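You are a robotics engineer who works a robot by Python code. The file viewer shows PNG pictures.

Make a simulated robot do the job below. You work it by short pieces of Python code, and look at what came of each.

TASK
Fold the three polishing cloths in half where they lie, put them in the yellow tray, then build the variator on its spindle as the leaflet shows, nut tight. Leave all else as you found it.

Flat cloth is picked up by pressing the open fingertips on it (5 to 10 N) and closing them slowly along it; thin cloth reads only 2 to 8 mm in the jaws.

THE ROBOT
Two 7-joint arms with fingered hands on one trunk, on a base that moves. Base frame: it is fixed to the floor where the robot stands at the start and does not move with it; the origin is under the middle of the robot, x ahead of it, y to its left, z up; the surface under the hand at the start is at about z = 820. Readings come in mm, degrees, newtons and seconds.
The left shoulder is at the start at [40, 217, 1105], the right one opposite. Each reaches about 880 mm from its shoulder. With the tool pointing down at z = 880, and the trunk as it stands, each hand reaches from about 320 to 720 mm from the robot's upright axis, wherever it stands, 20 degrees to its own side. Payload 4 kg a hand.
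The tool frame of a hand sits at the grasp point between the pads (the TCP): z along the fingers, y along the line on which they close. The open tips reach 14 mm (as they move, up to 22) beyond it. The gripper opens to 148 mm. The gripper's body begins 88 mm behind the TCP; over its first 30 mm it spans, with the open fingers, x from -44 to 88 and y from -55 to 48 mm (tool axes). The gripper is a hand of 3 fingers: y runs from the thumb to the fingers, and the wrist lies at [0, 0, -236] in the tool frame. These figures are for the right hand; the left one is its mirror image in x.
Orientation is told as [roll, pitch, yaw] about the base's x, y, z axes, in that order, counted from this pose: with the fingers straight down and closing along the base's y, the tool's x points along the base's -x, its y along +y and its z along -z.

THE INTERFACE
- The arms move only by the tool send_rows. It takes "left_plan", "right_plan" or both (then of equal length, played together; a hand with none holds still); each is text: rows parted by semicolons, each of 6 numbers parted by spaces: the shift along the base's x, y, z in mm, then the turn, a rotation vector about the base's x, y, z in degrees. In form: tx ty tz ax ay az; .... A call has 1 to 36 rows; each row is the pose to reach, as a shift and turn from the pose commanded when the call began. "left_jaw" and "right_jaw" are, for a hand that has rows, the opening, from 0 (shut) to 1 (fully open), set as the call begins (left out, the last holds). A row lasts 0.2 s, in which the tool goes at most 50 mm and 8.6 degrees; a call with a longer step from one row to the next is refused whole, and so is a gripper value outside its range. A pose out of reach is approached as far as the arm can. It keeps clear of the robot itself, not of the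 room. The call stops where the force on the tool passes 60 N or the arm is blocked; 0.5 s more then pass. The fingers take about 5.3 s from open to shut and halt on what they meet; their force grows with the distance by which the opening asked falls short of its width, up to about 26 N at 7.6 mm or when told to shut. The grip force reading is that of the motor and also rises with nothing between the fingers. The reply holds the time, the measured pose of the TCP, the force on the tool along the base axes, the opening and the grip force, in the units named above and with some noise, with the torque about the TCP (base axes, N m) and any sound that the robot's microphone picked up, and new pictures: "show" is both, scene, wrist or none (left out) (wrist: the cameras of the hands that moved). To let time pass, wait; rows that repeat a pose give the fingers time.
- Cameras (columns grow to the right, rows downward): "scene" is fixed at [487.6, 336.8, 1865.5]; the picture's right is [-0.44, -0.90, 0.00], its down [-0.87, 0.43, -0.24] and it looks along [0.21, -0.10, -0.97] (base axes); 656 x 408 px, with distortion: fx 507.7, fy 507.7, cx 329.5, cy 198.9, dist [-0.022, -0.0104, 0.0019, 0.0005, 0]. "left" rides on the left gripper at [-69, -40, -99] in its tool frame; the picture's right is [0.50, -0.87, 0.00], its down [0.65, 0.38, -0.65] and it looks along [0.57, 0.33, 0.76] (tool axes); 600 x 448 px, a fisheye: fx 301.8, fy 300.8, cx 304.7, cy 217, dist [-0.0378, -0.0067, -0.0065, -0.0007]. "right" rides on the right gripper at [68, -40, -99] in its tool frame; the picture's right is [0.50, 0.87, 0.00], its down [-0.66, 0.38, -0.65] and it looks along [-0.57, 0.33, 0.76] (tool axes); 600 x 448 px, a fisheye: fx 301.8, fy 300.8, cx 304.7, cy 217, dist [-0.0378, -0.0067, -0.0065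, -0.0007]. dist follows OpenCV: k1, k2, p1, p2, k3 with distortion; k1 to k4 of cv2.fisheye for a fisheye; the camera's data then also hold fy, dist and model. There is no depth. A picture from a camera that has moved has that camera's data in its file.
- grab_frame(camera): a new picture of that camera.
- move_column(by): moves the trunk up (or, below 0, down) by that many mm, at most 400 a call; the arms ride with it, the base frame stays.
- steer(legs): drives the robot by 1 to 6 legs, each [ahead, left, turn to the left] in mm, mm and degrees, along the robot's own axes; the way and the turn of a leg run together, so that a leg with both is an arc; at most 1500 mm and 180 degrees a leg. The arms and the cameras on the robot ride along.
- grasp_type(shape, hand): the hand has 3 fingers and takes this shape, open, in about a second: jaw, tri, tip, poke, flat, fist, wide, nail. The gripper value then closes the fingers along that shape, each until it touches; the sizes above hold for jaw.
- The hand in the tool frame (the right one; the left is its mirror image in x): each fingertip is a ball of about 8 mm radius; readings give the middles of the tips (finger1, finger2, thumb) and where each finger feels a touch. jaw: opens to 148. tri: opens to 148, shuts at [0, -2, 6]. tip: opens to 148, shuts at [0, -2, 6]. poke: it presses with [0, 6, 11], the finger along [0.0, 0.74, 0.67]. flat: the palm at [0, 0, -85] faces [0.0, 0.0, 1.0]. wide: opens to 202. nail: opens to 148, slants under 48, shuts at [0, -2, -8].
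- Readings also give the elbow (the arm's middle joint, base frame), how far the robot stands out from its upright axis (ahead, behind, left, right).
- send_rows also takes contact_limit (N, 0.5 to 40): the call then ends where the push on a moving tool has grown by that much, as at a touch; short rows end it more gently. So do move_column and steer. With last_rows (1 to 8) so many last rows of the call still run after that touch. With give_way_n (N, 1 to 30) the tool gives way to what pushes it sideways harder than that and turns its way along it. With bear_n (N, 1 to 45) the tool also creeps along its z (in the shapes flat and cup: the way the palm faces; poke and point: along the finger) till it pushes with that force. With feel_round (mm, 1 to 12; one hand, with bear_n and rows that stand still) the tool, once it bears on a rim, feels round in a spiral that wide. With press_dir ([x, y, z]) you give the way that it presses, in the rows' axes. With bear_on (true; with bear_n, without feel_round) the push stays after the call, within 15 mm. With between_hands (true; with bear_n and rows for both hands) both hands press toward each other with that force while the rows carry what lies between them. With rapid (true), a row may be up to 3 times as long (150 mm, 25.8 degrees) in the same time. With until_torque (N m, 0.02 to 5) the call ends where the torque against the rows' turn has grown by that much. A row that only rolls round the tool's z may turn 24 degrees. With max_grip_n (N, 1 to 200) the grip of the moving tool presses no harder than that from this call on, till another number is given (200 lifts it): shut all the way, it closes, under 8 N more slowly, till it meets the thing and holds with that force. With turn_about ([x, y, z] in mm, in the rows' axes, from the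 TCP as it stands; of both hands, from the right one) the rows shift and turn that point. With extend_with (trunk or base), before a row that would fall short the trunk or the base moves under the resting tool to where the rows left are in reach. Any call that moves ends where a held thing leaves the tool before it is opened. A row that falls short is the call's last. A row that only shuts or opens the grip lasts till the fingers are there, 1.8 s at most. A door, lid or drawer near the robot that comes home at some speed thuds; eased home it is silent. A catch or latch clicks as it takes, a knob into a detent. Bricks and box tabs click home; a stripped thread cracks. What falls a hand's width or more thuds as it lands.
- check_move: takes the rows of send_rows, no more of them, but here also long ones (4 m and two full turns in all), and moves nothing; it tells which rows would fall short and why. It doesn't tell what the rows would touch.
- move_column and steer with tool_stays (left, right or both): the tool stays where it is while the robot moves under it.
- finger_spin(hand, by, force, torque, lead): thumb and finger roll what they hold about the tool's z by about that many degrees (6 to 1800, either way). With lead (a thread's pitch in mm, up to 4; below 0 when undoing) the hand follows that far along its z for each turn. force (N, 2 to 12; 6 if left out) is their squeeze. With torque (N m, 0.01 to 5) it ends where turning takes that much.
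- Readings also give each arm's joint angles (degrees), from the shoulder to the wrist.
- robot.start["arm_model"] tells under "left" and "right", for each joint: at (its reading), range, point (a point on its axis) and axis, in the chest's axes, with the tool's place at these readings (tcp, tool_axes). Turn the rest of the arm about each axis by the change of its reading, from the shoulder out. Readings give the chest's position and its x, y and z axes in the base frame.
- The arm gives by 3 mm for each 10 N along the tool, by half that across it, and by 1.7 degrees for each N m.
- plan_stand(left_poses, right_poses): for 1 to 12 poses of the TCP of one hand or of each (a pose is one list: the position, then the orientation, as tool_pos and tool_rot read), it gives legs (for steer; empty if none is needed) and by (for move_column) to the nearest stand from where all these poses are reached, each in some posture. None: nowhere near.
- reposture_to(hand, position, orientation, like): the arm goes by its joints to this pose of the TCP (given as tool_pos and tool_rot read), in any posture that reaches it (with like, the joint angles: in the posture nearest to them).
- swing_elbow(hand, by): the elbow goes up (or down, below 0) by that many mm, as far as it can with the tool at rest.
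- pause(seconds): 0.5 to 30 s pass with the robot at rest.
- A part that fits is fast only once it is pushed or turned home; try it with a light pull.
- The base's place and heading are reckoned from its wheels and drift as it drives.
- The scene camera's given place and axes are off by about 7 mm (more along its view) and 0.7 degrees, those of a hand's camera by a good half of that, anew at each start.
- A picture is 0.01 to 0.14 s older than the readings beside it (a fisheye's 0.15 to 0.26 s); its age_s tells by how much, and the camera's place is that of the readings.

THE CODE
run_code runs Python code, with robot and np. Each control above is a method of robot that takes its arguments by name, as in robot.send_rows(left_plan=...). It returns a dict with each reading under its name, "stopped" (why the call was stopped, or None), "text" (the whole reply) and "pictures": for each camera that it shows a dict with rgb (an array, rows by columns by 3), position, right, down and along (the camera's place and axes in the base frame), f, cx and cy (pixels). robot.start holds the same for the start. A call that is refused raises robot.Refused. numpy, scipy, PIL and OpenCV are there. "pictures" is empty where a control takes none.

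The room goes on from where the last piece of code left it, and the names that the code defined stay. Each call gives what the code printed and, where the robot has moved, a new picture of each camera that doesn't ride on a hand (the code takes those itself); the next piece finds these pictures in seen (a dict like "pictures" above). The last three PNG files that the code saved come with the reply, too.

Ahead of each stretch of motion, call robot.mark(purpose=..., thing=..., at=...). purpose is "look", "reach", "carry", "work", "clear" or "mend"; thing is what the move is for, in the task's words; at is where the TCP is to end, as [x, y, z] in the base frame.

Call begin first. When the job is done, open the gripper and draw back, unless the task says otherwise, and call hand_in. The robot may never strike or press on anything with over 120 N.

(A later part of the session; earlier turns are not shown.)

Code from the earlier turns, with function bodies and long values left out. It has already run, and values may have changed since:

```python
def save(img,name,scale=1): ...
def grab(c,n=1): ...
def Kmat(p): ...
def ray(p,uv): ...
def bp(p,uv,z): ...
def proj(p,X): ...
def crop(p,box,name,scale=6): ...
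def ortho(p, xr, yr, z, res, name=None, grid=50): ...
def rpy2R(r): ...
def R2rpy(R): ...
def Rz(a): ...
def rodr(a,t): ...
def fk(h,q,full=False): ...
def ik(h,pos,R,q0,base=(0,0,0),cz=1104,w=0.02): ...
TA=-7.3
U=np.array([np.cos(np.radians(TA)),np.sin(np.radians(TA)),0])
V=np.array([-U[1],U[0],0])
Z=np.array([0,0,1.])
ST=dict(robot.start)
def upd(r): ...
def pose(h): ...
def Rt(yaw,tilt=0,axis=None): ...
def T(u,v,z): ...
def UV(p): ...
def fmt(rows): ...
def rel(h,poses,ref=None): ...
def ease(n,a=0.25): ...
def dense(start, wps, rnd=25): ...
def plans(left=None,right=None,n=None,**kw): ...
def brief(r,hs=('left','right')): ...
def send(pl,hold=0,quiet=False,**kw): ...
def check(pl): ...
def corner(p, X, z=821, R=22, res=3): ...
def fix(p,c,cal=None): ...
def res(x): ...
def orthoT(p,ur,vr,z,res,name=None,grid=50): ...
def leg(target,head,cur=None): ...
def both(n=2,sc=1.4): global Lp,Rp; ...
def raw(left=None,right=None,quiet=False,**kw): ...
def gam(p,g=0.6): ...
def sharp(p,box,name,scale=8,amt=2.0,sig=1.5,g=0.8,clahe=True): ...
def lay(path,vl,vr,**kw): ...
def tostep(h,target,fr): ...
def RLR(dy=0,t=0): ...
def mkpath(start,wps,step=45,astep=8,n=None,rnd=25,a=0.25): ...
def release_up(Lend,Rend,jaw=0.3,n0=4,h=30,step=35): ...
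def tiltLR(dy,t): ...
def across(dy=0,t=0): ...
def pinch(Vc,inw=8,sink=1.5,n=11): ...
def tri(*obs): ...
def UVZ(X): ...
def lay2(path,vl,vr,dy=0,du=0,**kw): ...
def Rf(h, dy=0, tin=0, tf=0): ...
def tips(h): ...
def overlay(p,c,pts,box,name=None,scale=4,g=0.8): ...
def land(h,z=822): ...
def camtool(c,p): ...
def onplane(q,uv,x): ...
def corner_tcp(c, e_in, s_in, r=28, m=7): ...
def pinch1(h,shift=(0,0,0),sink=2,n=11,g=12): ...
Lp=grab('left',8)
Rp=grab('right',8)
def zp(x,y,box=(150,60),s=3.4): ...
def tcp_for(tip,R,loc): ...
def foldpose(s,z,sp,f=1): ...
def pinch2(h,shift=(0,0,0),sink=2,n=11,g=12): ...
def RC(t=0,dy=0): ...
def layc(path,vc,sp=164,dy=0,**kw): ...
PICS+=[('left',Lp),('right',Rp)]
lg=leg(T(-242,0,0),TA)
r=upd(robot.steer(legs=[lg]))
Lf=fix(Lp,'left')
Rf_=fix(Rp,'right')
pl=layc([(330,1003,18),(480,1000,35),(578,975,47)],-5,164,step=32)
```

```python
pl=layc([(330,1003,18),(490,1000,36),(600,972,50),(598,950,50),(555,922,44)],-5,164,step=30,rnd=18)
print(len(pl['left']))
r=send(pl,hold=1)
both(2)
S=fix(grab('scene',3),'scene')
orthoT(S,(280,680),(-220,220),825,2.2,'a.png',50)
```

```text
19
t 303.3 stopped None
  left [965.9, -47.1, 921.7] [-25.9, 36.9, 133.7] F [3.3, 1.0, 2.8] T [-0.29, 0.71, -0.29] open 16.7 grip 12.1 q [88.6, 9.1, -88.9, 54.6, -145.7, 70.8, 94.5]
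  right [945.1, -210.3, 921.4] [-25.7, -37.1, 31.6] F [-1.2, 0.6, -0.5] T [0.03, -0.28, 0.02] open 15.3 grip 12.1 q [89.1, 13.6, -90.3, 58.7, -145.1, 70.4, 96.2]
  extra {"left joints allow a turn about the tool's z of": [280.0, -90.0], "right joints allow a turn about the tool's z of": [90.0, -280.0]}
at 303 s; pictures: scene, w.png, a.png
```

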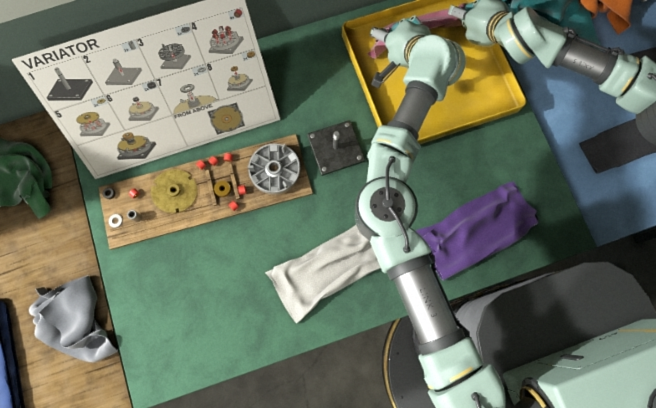

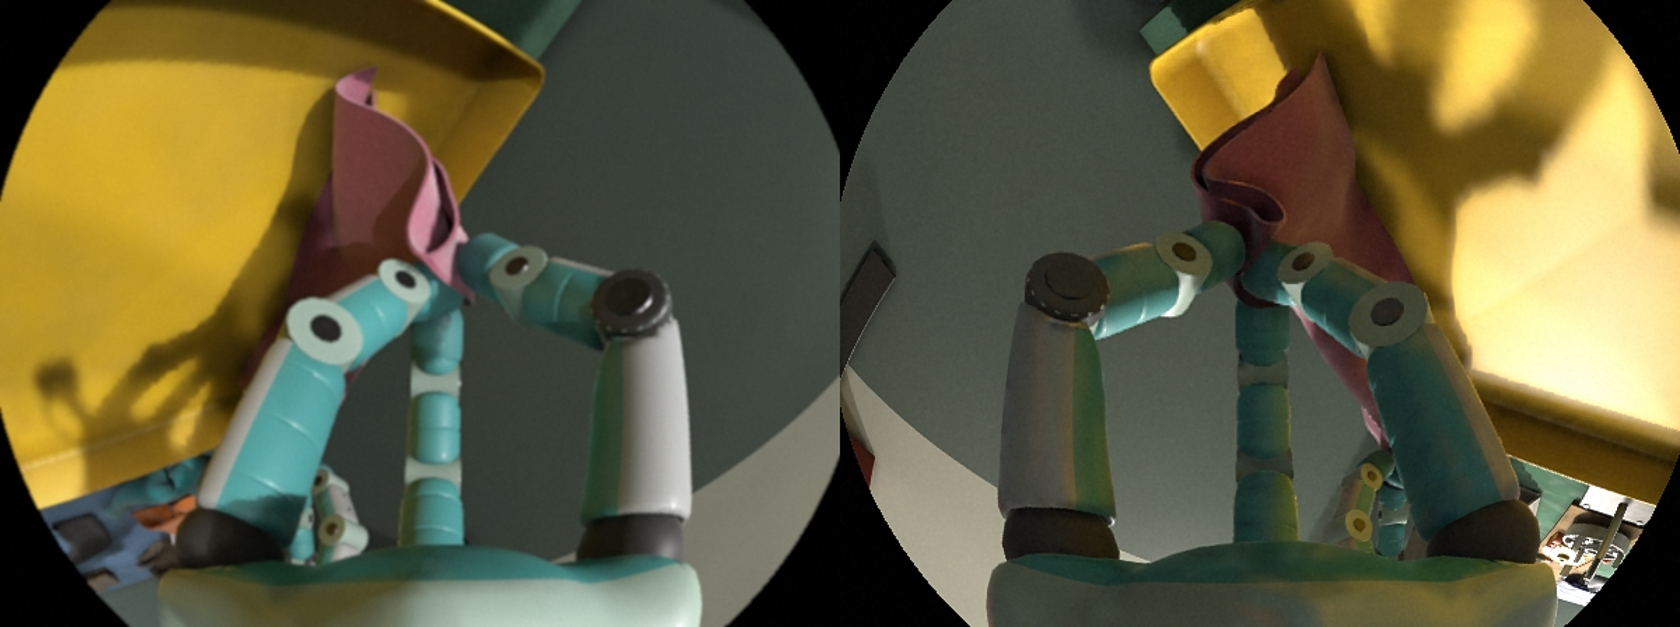

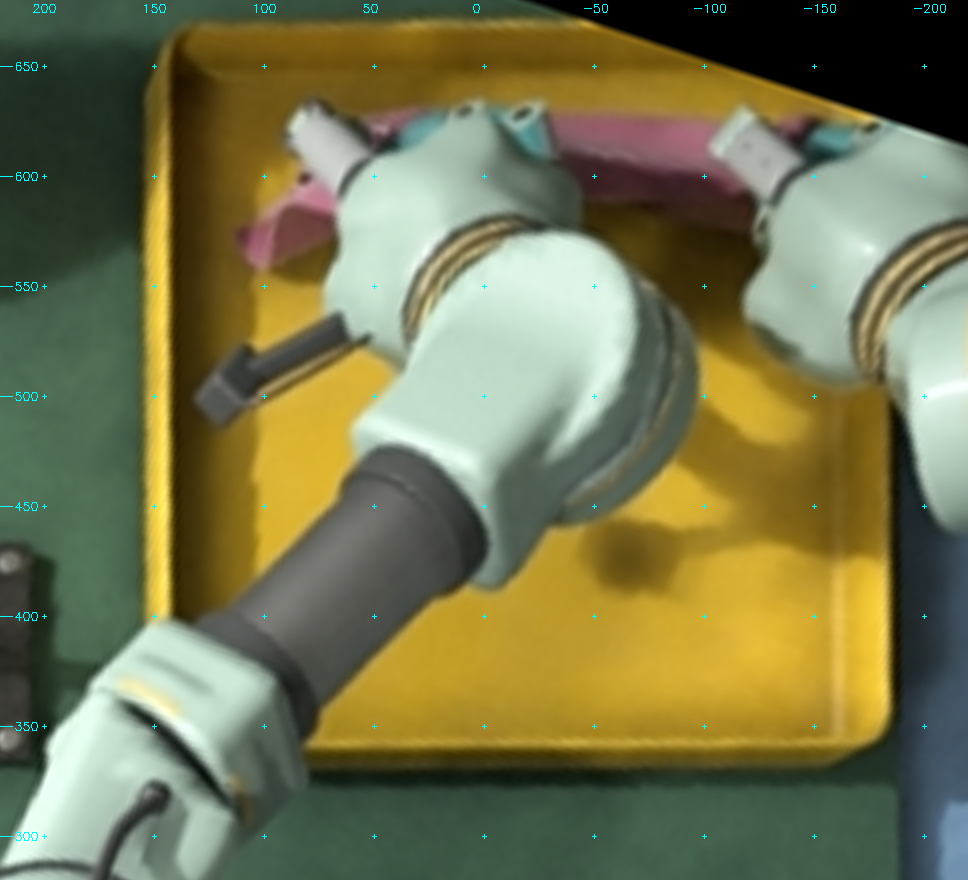

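```python
pl=layc([(520,900,36),(490,868,27),(478,847,22)],-5,166,step=18,rnd=18)
r=send(pl,hold=1)
both(2)
S=fix(grab('scene',3),'scene')
orthoT(S,(280,680),(-220,220),825,2.2,'a.png',50)
```

```text
t 305.6 stopped None
  left [889.4, -35.6, 847.3] [-11.4, 18.8, 141.0] F [3.6, 1.6, 2.7] T [-0.5, 0.72, -0.22] open 16.7 grip 12.5 q [86.9, 9.3, -90.9, 54.9, -132.9, 85.2, 83.6]
  right [868.1, -199.7, 847.4] [-11.5, -18.9, 24.6] F [-0.7, 0.5, 0.3] T [0.08, -0.15, 0.02] open 15.3 grip 12.3 q [87.6, 13.5, -92.4, 58.9, -131.9, 84.5, 85.1]
  extra {"left joints allow a turn about the tool's z of": [260.0, -100.0], "right joints allow a turn about the tool's z of": [100.0, -260.0]}
at 306 s; pictures: scene, w.png, a.png
```

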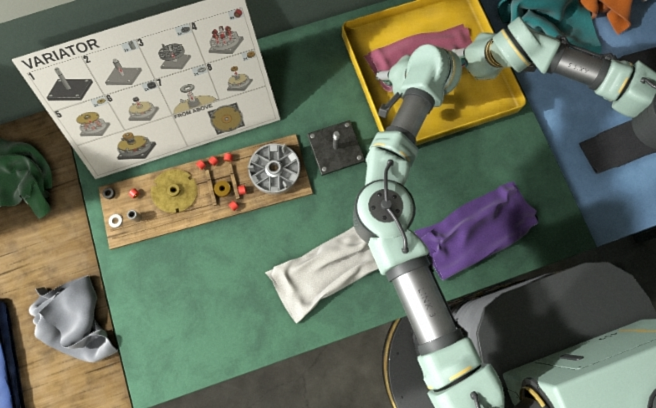

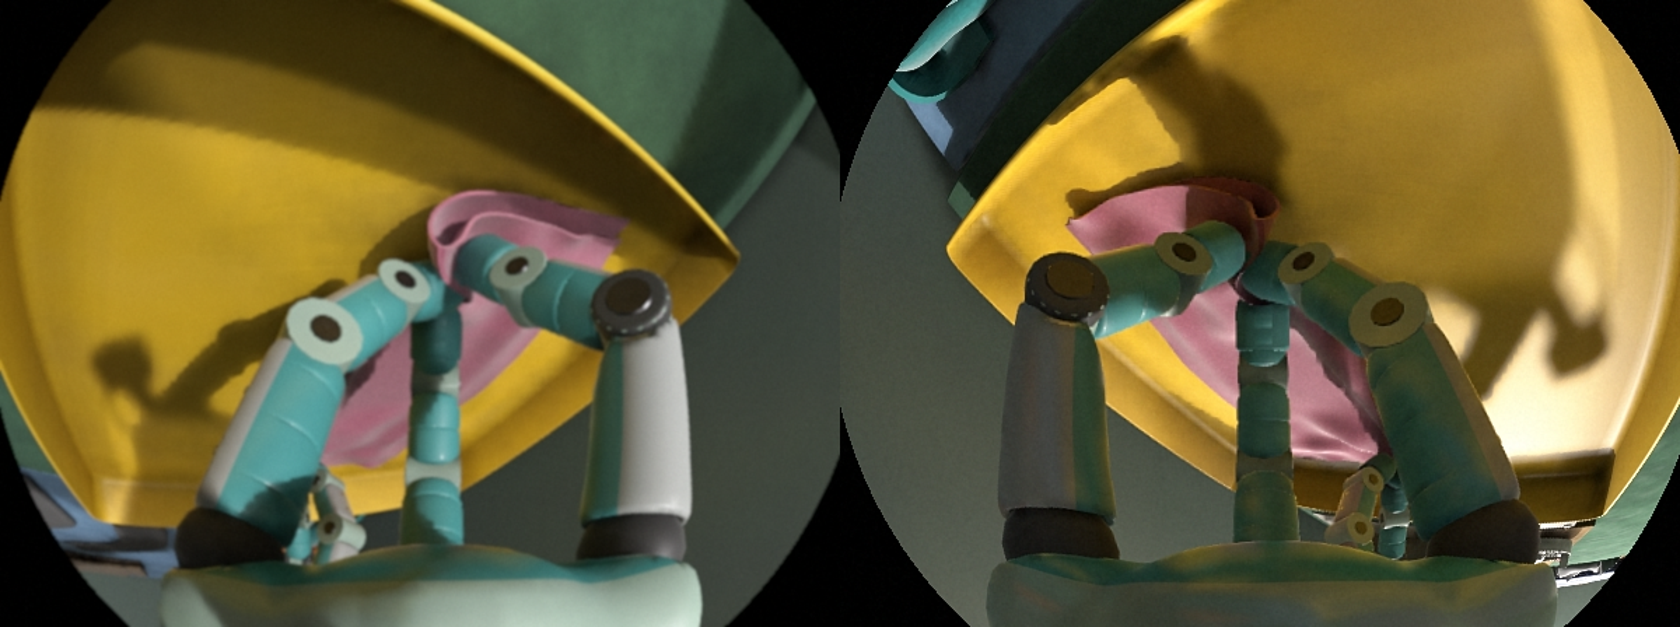

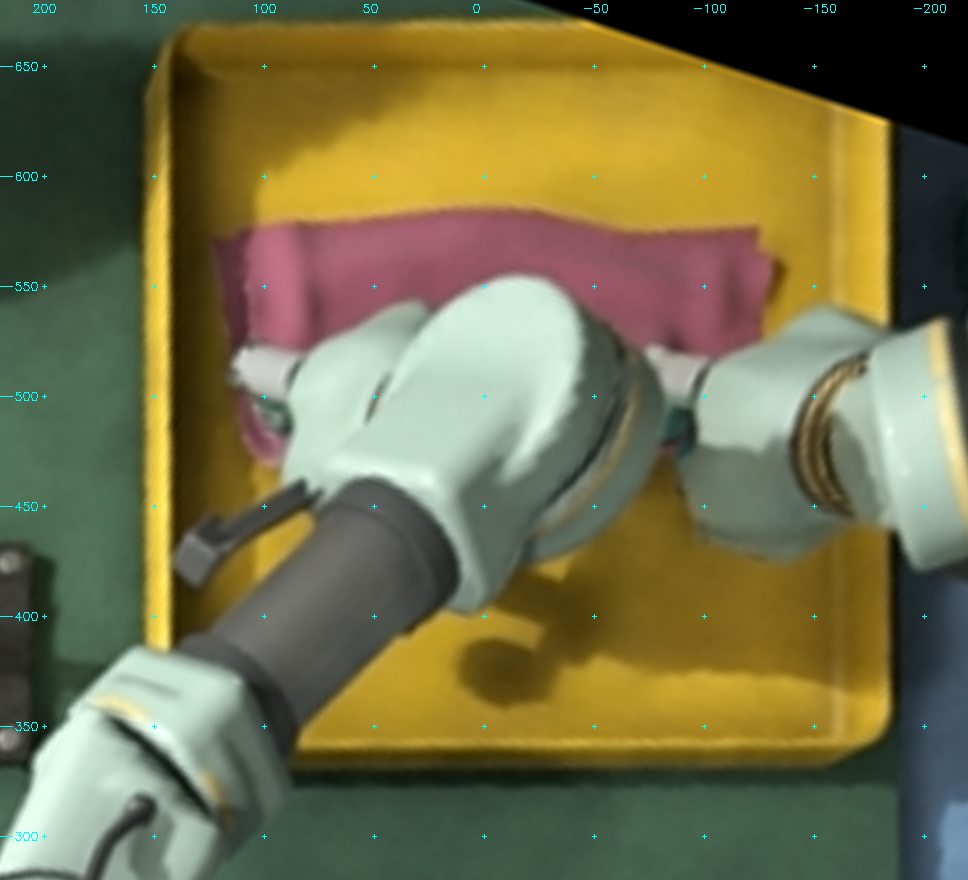

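```python
robot.mark(purpose='clear',thing='pink polishing cloth',at=list(map(float,T(440,-88,920))))
f=np.linspace(0.1,1,9)
r=raw(left=[(V*5+Z*1)*t for t in f],right=[(-V*5+Z*1)*t for t in f],left_jaw=0.27,right_jaw=0.27)
both(2)
print([UVZ(t) for t in tips('left')],[UVZ(t) for t in tips('right')])
```

```text
t 308.3 stopped None
  left [890.4, -30.5, 848.5] [-11.5, 18.8, 141.0] F [3.6, 2.1, 2.1] T [-0.45, 0.65, -0.19] open 38.6 grip 0.0 q [87.0, 10.0, -90.9, 55.3, -132.8, 85.3, 83.3]
  right [867.6, -205.0, 848.9] [-11.6, -18.9, 24.6] F [-1.4, -0.6, 0.0] T [0.09, -0.28, 0.06] open 40.2 grip 0.1 q [87.7, 14.2, -92.4, 59.4, -131.8, 84.6, 84.9]
  extra {"left joints allow a turn about the tool's z of": [260.0, -100.0], "right joints allow a turn about the tool's z of": [100.0, -260.0]}
[array([454.4,  82.6, 832.3]), array([493.4,  59.6, 848. ]), array([493.5, 107.5, 848.7])] [array([453.2, -93.2, 833.2]), array([492.9, -68.9, 848.2]), array([ 493.1, -117.2,  848.8])]
at 308 s; pictures: scene, w.png
```

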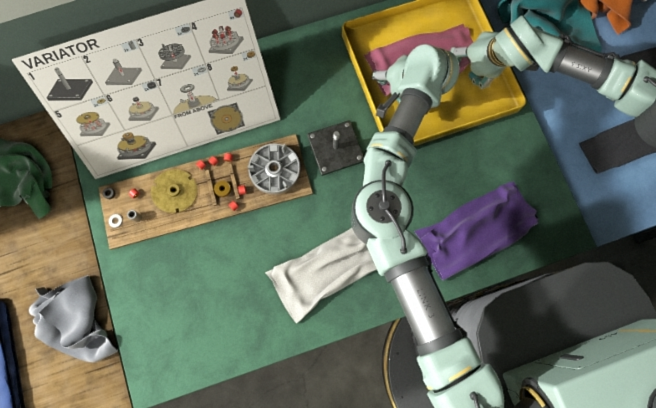

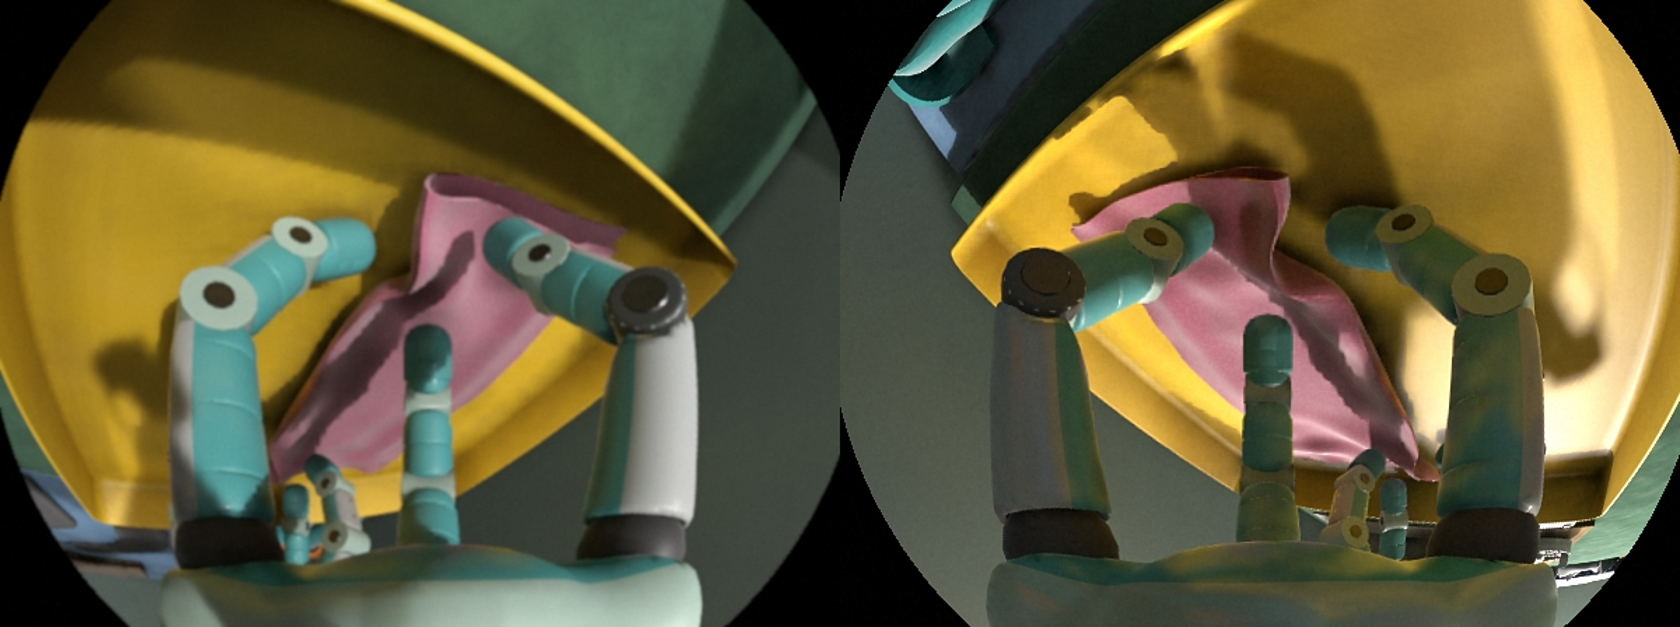

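```python
robot.mark(purpose='reach',thing='purple polishing cloth',at=list(map(float,T(93,-59,836))))
pL,R1=pose('left'); pR,R2=pose('right')
a,b=RC(0,9)
pl=plans(left=[(T(468,82,895),R1),(T(400,86,930),RC(14,2)[0]),(T(180,102,925),RC(2,7)[0]),(T(68,110,872),a)],
         right=[(T(468,-93,895),R2),(T(400,-88,930),RC(14,2)[1]),(T(200,-68,925),RC(2,7)[1]),(T(95,-59,872),b)],step=42,rnd=30)
c=check(pl)
if 'every row is in reach' in c['text']:
    r=send(pl,hold=1)
    both(4)
    Lf=fix(Lp,'left');Rf_=fix(Rp,'right')
    orthoT(Lf,(10,210),(0,200),822,3.5,'a.png',20)
    orthoT(Rf_,(30,230),(-140,60),822,3.5,'b.png',20)
    print([UVZ(t) for t in tips('left')],[UVZ(t) for t in tips('right')])
```

```text
every row is in reach
left fingertips at the last pose, as now bent (base frame): [[459.0, 48.0, 866.0], [501.0, 25.0, 866.0], [500.0, 73.0, 866.0]]
right fingertips at the last pose, as now bent (base frame): [[465.0, -123.0, 866.0], [505.0, -98.0, 865.0], [507.0, -146.0, 865.0]]
t 312.5 stopped None
  left [486.6, 48.5, 871.6] [0.2, 0.2, 151.9] F [5.1, 2.5, 2.2] T [-0.53, 0.85, -0.03] open 38.6 grip 0.0 q [86.1, 30.3, -84.5, 141.4, -128.7, 116.3, 140.6]
  right [492.1, -122.7, 872.0] [0.3, 0.1, 31.6] F [-1.3, 0.0, 1.0] T [0.0, -0.23, 0.0] open 40.2 grip 0.0 q [89.6, 24.1, -88.5, 132.6, -125.5, 111.0, 124.3]
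  extra {"left joints allow a turn about the tool's z of": [330.0, -60.0], "right joints allow a turn about the tool's z of": [80.0, -310.0]}
[array([ 39.9, 105.2, 865.4]), array([ 85.1,  89.1, 865.6]), array([ 77.8, 136.5, 865.8])] [array([ 66.5, -63.6, 866.7]), array([104.7, -33.1, 865.7]), array([112.6, -80.7, 865.9])]
at 312 s; pictures: scene, w.png, a.png, b.png
```

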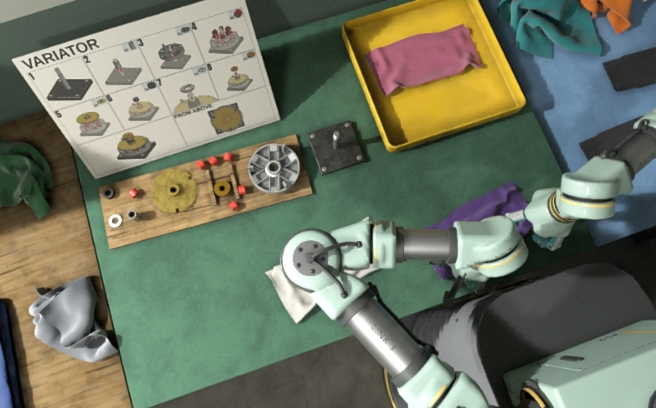

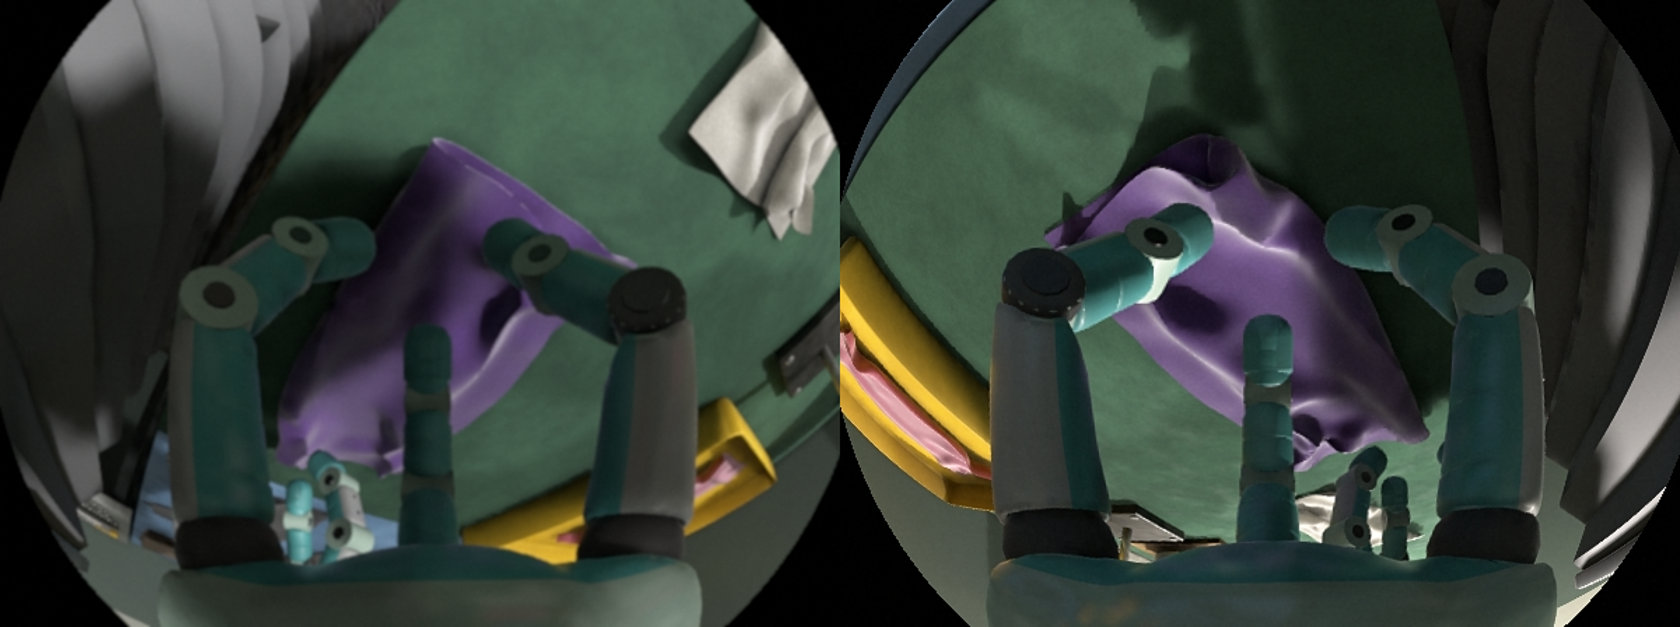

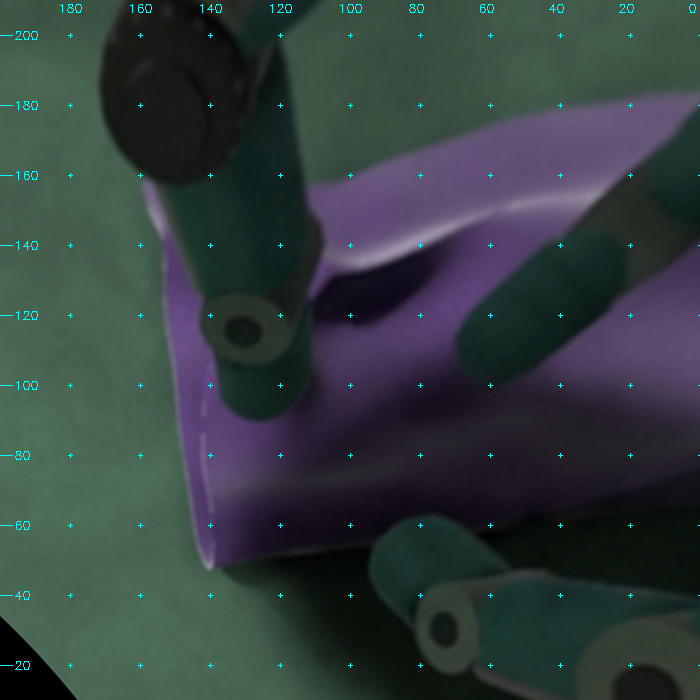

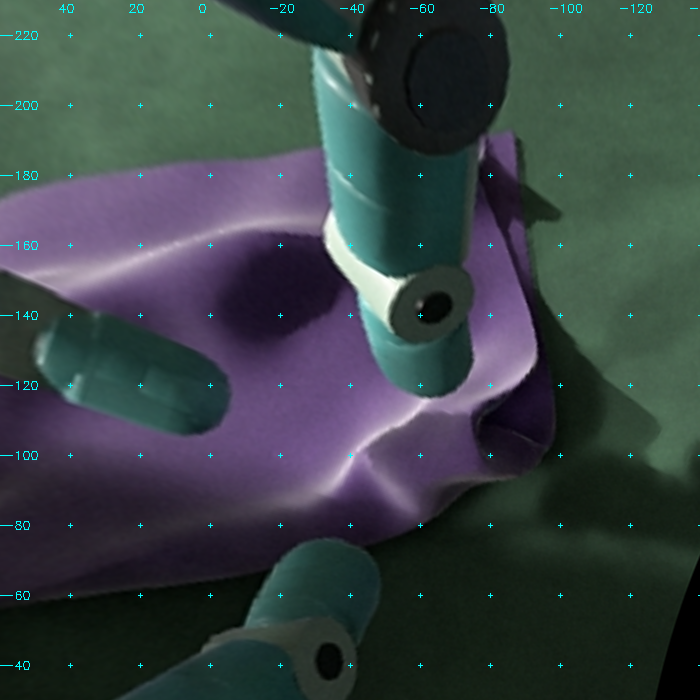

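```python
a,b=RC(0,9)
pl=plans(left=[(T(68.5,109,852),a),(T(68.5,109,832.5),a)],right=[(T(96,-55,852),b),(T(96,-55,832.5),b)],step=14,rnd=8)
r=send(pl,hold=1)
e3=-0.156*U+0.988*V
robot.mark(purpose='work',thing='purple polishing cloth',at=list(map(float,T(96,-50,834))))
if not r['stopped']:
    r=pinch2('left',shift=-5*e3)
    r=pinch2('right',shift=5*e3)
both(3)
a_=overlay(Lp,'left',land('left',821),(200,80,420,300),None,3.6,0.6); b_=overlay(Rp,'right',land('right',821),(190,80,410,300),None,3.6,0.6)
save(np.hstack([a_,b_]),'a.png')
```

```text
t 313.6 stopped None
  left [487.1, 47.2, 836.1] [-0.4, 0.0, 151.4] F [5.7, 3.6, 12.5] T [-0.55, 0.66, -0.01] open 39.6 grip 0.0 q [82.5, 30.0, -89.4, 140.2, -134.6, 114.5, 140.2]
  right [494.2, -118.4, 835.9] [-0.4, -0.4, 31.5] F [-0.9, -1.7, 11.6] T [-0.15, -0.44, -0.01] open 41.2 grip 0.0 q [85.9, 23.1, -92.6, 131.7, -131.4, 109.0, 125.6]
  extra {"left joints allow a turn about the tool's z of": [350.0, -60.0], "right joints allow a turn about the tool's z of": [70.0, -320.0]}
t 316.5 stopped None
  left [487.9, 41.6, 833.1] [-0.3, 0.2, 151.6] F [5.9, 3.6, 10.4] T [-0.53, 0.72, -0.02] open 22.1 grip 11.8 q [82.1, 29.1, -89.6, 139.7, -135.3, 114.4, 140.8]
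  extra {'left_mean force': [4.64, 4.95, 13.23], 'right_mean force': [-1.92, -1.19, 12.32], "left joints allow a turn about the tool's z of": [350.0, -60.0]}
[[3.1, -3.4, 1.1], [13.5, 6.6, 2.7], [-0.8, -20.2, 3.0]]
t 319.3 stopped None
  right [490.1, -113.5, 836.6] [0.0, 0.6, 32.1] F [-9.6, -1.4, 17.6] T [0.0, 0.07, 0.04] open 26.9 grip 11.1 q [85.8, 22.2, -92.4, 131.0, -130.2, 109.2, 125.1]
  extra {'left_mean force': [6.8, 2.81, 11.13], 'right_mean force': [-6.31, -1.52, 17.96], 'right_touch': [[5.6, 5.4, 17.0], None, None], "right joints allow a turn about the tool's z of": [70.0, -320.0]}
[[7.0, 3.2, 8.1], [-22.0, 12.7, 6.1], [0.1, -28.9, 6.6]]
at 319 s; pictures: scene, w.png, a.png
```

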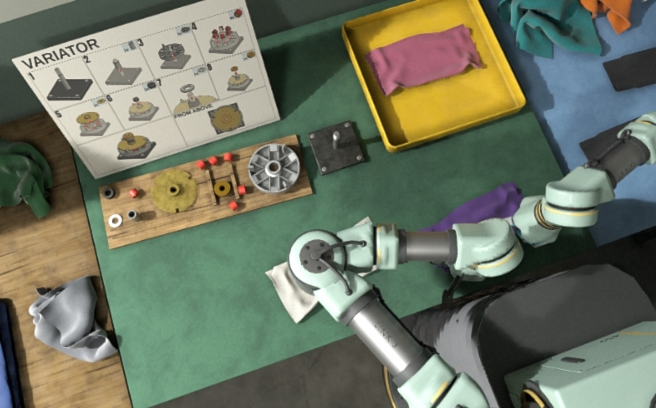

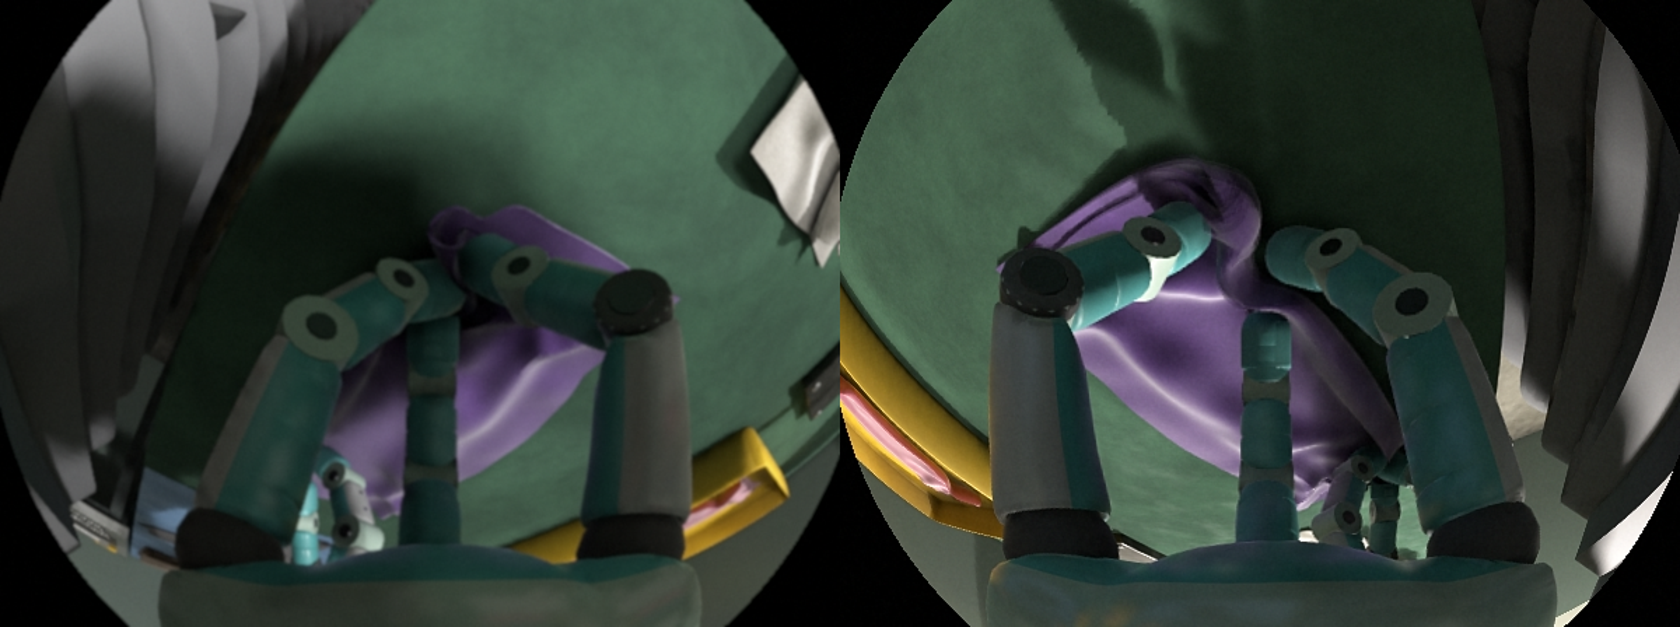

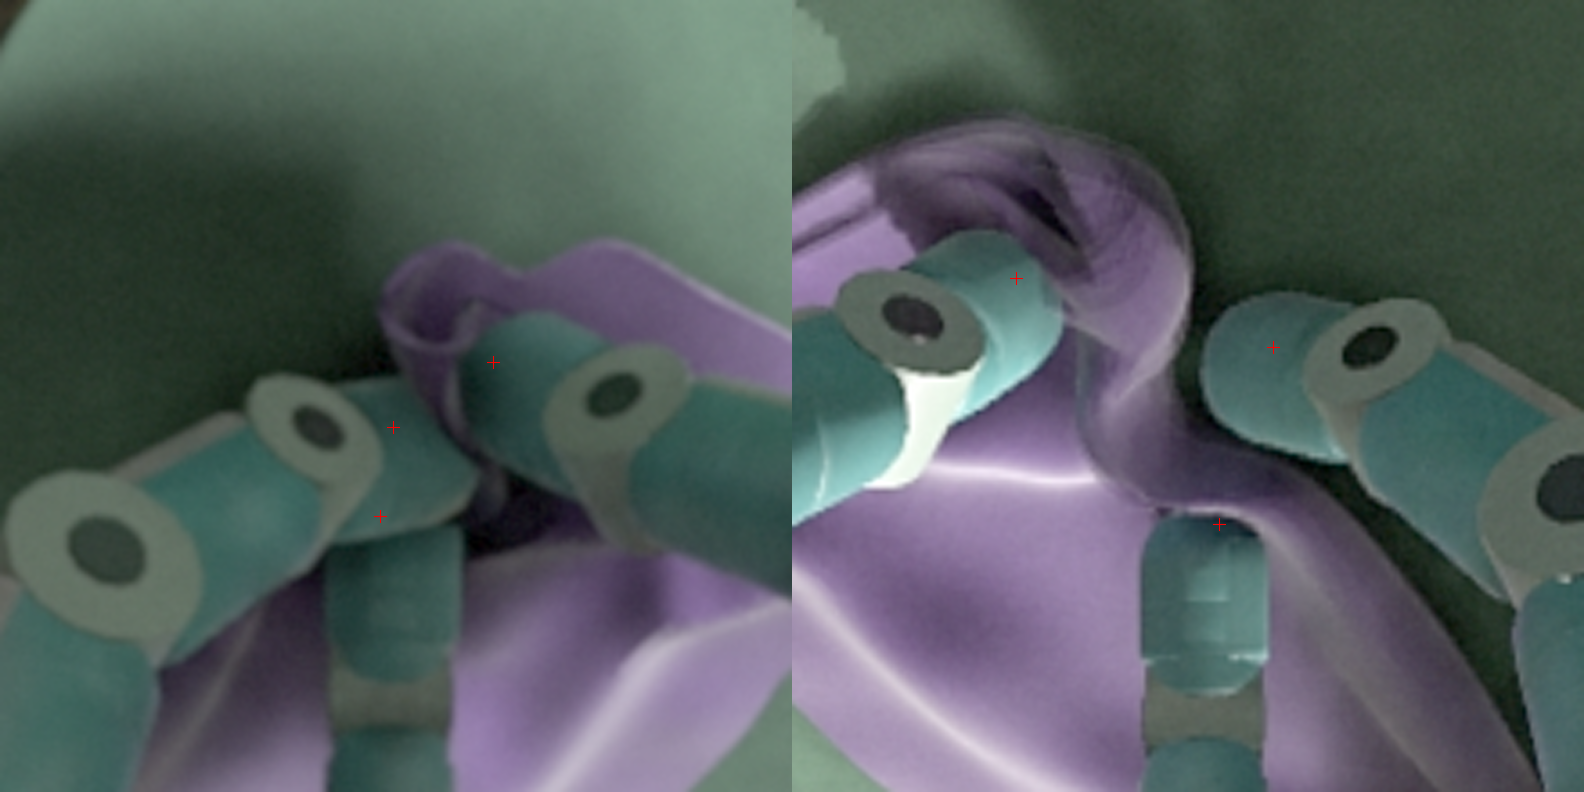

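```python
r=raw(right=[Z*z for z in (1,2,3,3.5,4,4,4,4)],right_jaw=0,max_grip_n=12)
print(ST['right_fingertips'])
both(3)
a_=overlay(Lp,'left',land('left',821),(200,80,420,300),None,3.6,0.6); b_=overlay(Rp,'right',land('right',821),(190,80,410,300),None,3.6,0.6)
save(np.hstack([a_,b_]),'a.png')
```

```text
t 321.6 stopped None
  right [494.2, -112.2, 834.6] [-0.2, -0.1, 32.0] F [-0.1, 3.0, 2.6] T [-0.01, -0.23, 0.0] open 18.3 grip 12.2 q [85.8, 22.1, -92.6, 131.1, -131.1, 109.0, 125.5]
  extra {'left_mean force': [4.26, 1.62, 12.23], 'right_mean force': [-0.2, 2.6, 2.72], "right joints allow a turn about the tool's z of": [70.0, -320.0]}
[[-1.2, -1.3, 2.6], [-16.7, 8.6, 3.3], [0.0, -17.9, 3.4]]
at 322 s; pictures: scene, w.png, a.png
```

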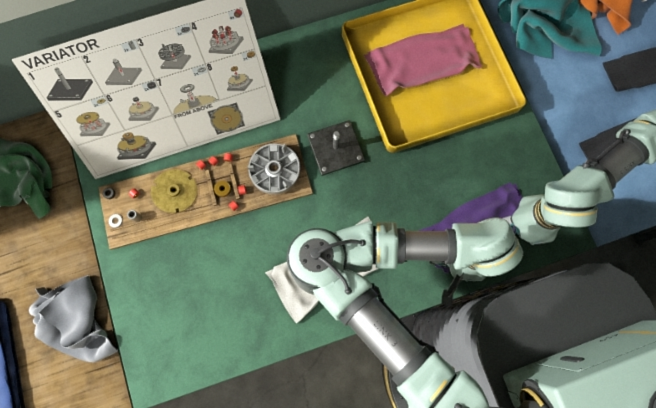

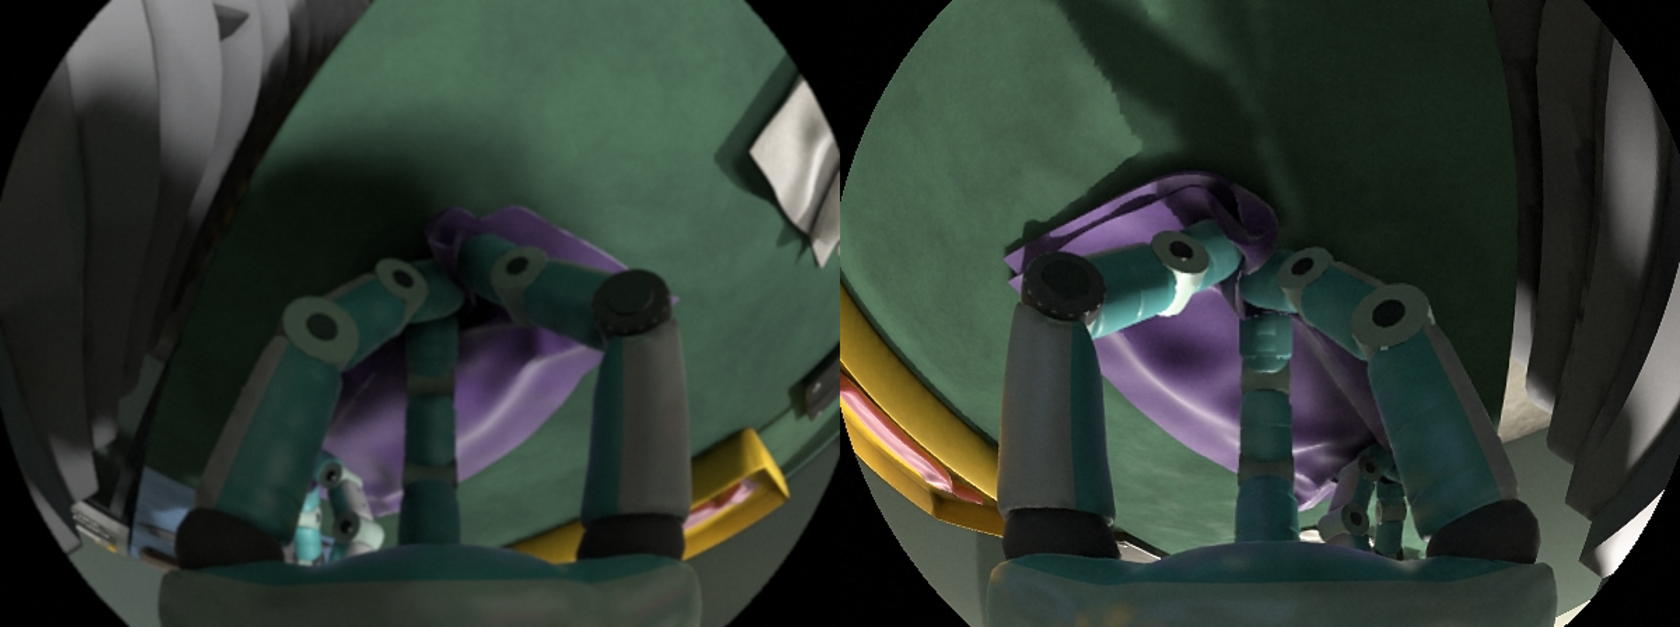

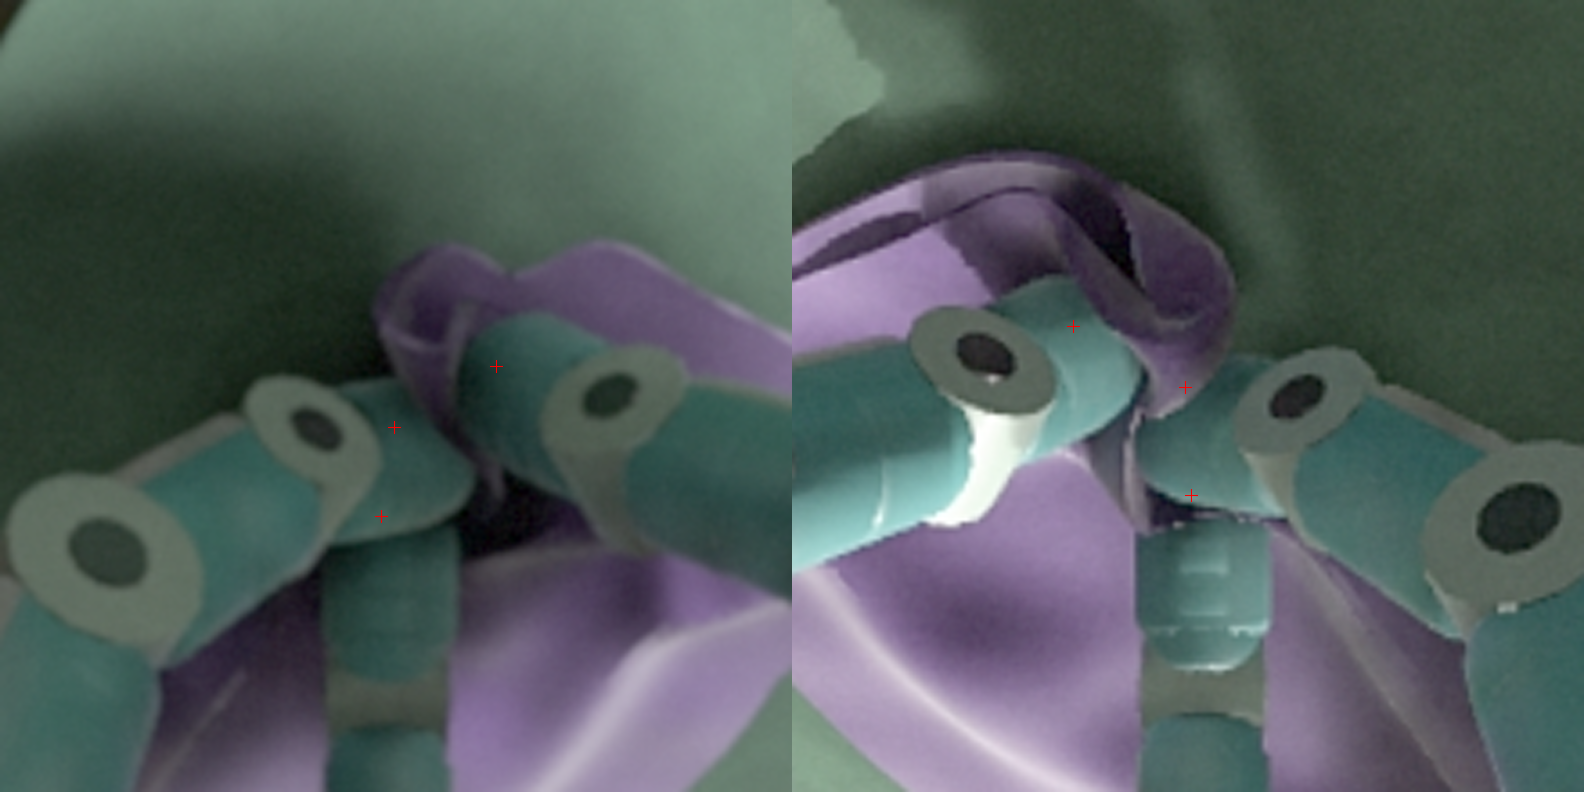

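```python
robot.mark(purpose='carry',thing='purple polishing cloth',at=list(map(float,T(385,-83,843))))
r=raw(left=[Z*z for z in (2.5,5,8,13,20)],right=[Z*z for z in (1,2,4,9,16)])
pL,R1=pose('left'); pR,R2=pose('right'); sp=float(np.linalg.norm(pL-pR)); print(sp)
if not r['stopped']:
    pl=plans(left=[(T(90,102,905),RC(0,8)[0]),(T(145,90,960),RC(4,4)[0]),(T(220,73,1000),RC(8)[0])],right=[(T(112,-52,905),RC(0,8)[1]),(T(156,-65,960),RC(4,4)[1]),(T(220,-83,1000),RC(8)[1])],step=30)
    r=send(pl)
both(2)
```

```text
t 323.1 stopped None
  left [487.0, 41.8, 850.6] [-0.1, 0.0, 151.5] F [4.6, 0.5, 2.0] T [-0.6, 0.74, -0.04] open 15.5 grip 12.1 q [83.8, 29.0, -87.2, 140.3, -132.3, 115.6, 140.7]
  right [493.9, -112.6, 849.8] [-0.2, 0.1, 31.9] F [-1.4, 2.4, 0.1] T [0.01, -0.22, -0.02] open 18.1 grip 12.2 q [87.3, 22.0, -91.0, 131.4, -128.9, 110.2, 125.3]
  extra {"left joints allow a turn about the tool's z of": [340.0, -60.0], "right joints allow a turn about the tool's z of": [80.0, -310.0]}
154.55617101882407
t 325.7 stopped None
  left [633.6, -8.3, 1000.6] [-4.0, 6.9, 142.4] F [3.7, -0.2, 1.9] T [-0.62, 0.7, -0.12] open 15.5 grip 11.8 q [105.2, 24.2, -84.7, 109.1, -120.8, 117.4, 105.5]
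  right [614.1, -163.0, 1000.9] [-4.0, -6.8, 22.9] F [-1.1, 2.9, 0.0] T [0.04, -0.25, 0.02] open 18.1 grip 11.8 q [106.3, 28.0, -86.1, 111.1, -119.4, 116.4, 105.6]
  extra {"left joints allow a turn about the tool's z of": [280.0, -90.0], "right joints allow a turn about the tool's z of": [100.0, -280.0]}
at 326 s; pictures: scene, w.png
```

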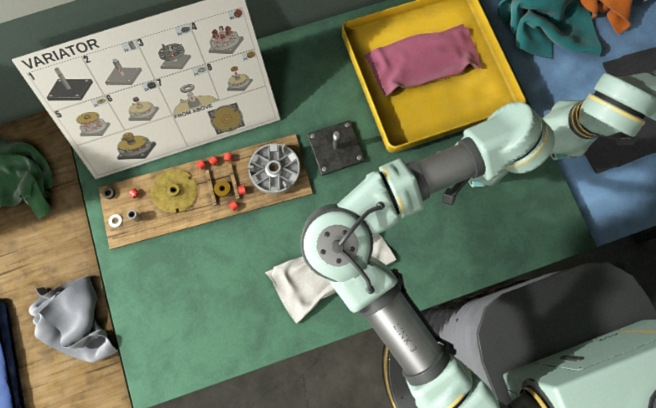

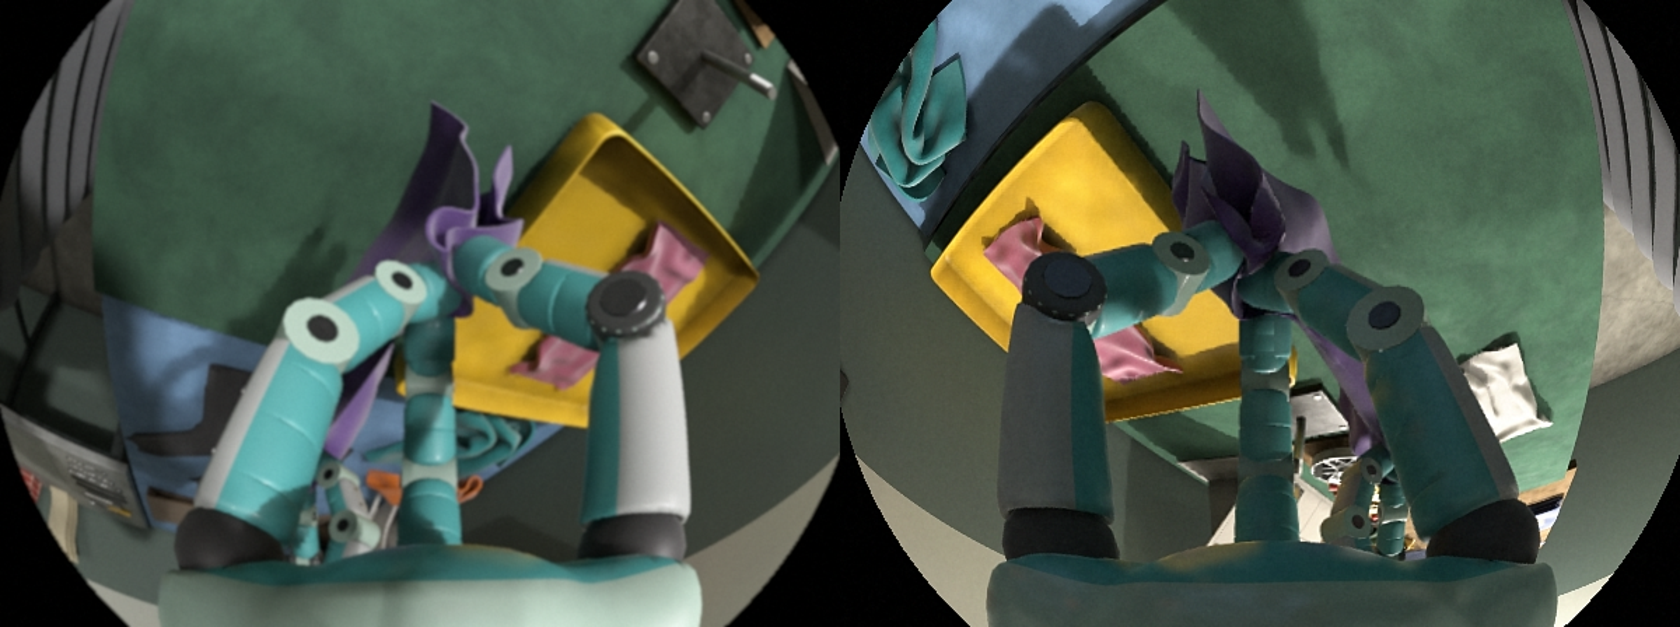

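```python
pl=layc([(350,1000,16),(490,992,36),(512,962,39),(470,928,28),(430,897,15)],-6,153,step=28,rnd=20)
c=check(pl)
if 'every row is in reach' in c['text']:
    r=send(pl)
both(2)
S=fix(grab('scene',3),'scene')
orthoT(S,(280,680),(-220,220),825,2.2,'a.png',50)
```

```text
every row is in reach
left fingertips at the last pose, as now bent (base frame): [[846.0, -36.0, 894.0], [849.0, -49.0, 895.0], [853.0, -22.0, 895.0]]
right fingertips at the last pose, as now bent (base frame): [[826.0, -189.0, 893.0], [833.0, -175.0, 895.0], [829.0, -205.0, 895.0]]
t 331.2 stopped None
  left [842.0, -35.5, 896.7] [-7.9, 12.9, 141.7] F [4.4, 0.5, 2.2] T [-0.47, 0.83, -0.15] open 15.5 grip 12.0 q [93.2, 11.7, -91.8, 63.3, -128.4, 97.1, 82.2]
  right [821.9, -188.2, 895.7] [-7.5, -13.3, 23.3] F [-0.9, 0.9, 0.5] T [0.15, -0.22, 0.04] open 17.9 grip 11.6 q [93.4, 16.1, -92.3, 67.3, -127.8, 96.2, 84.0]
  extra {"left joints allow a turn about the tool's z of": [260.0, -100.0], "right joints allow a turn about the tool's z of": [100.0, -260.0]}
at 331 s; pictures: scene, w.png, a.png
```

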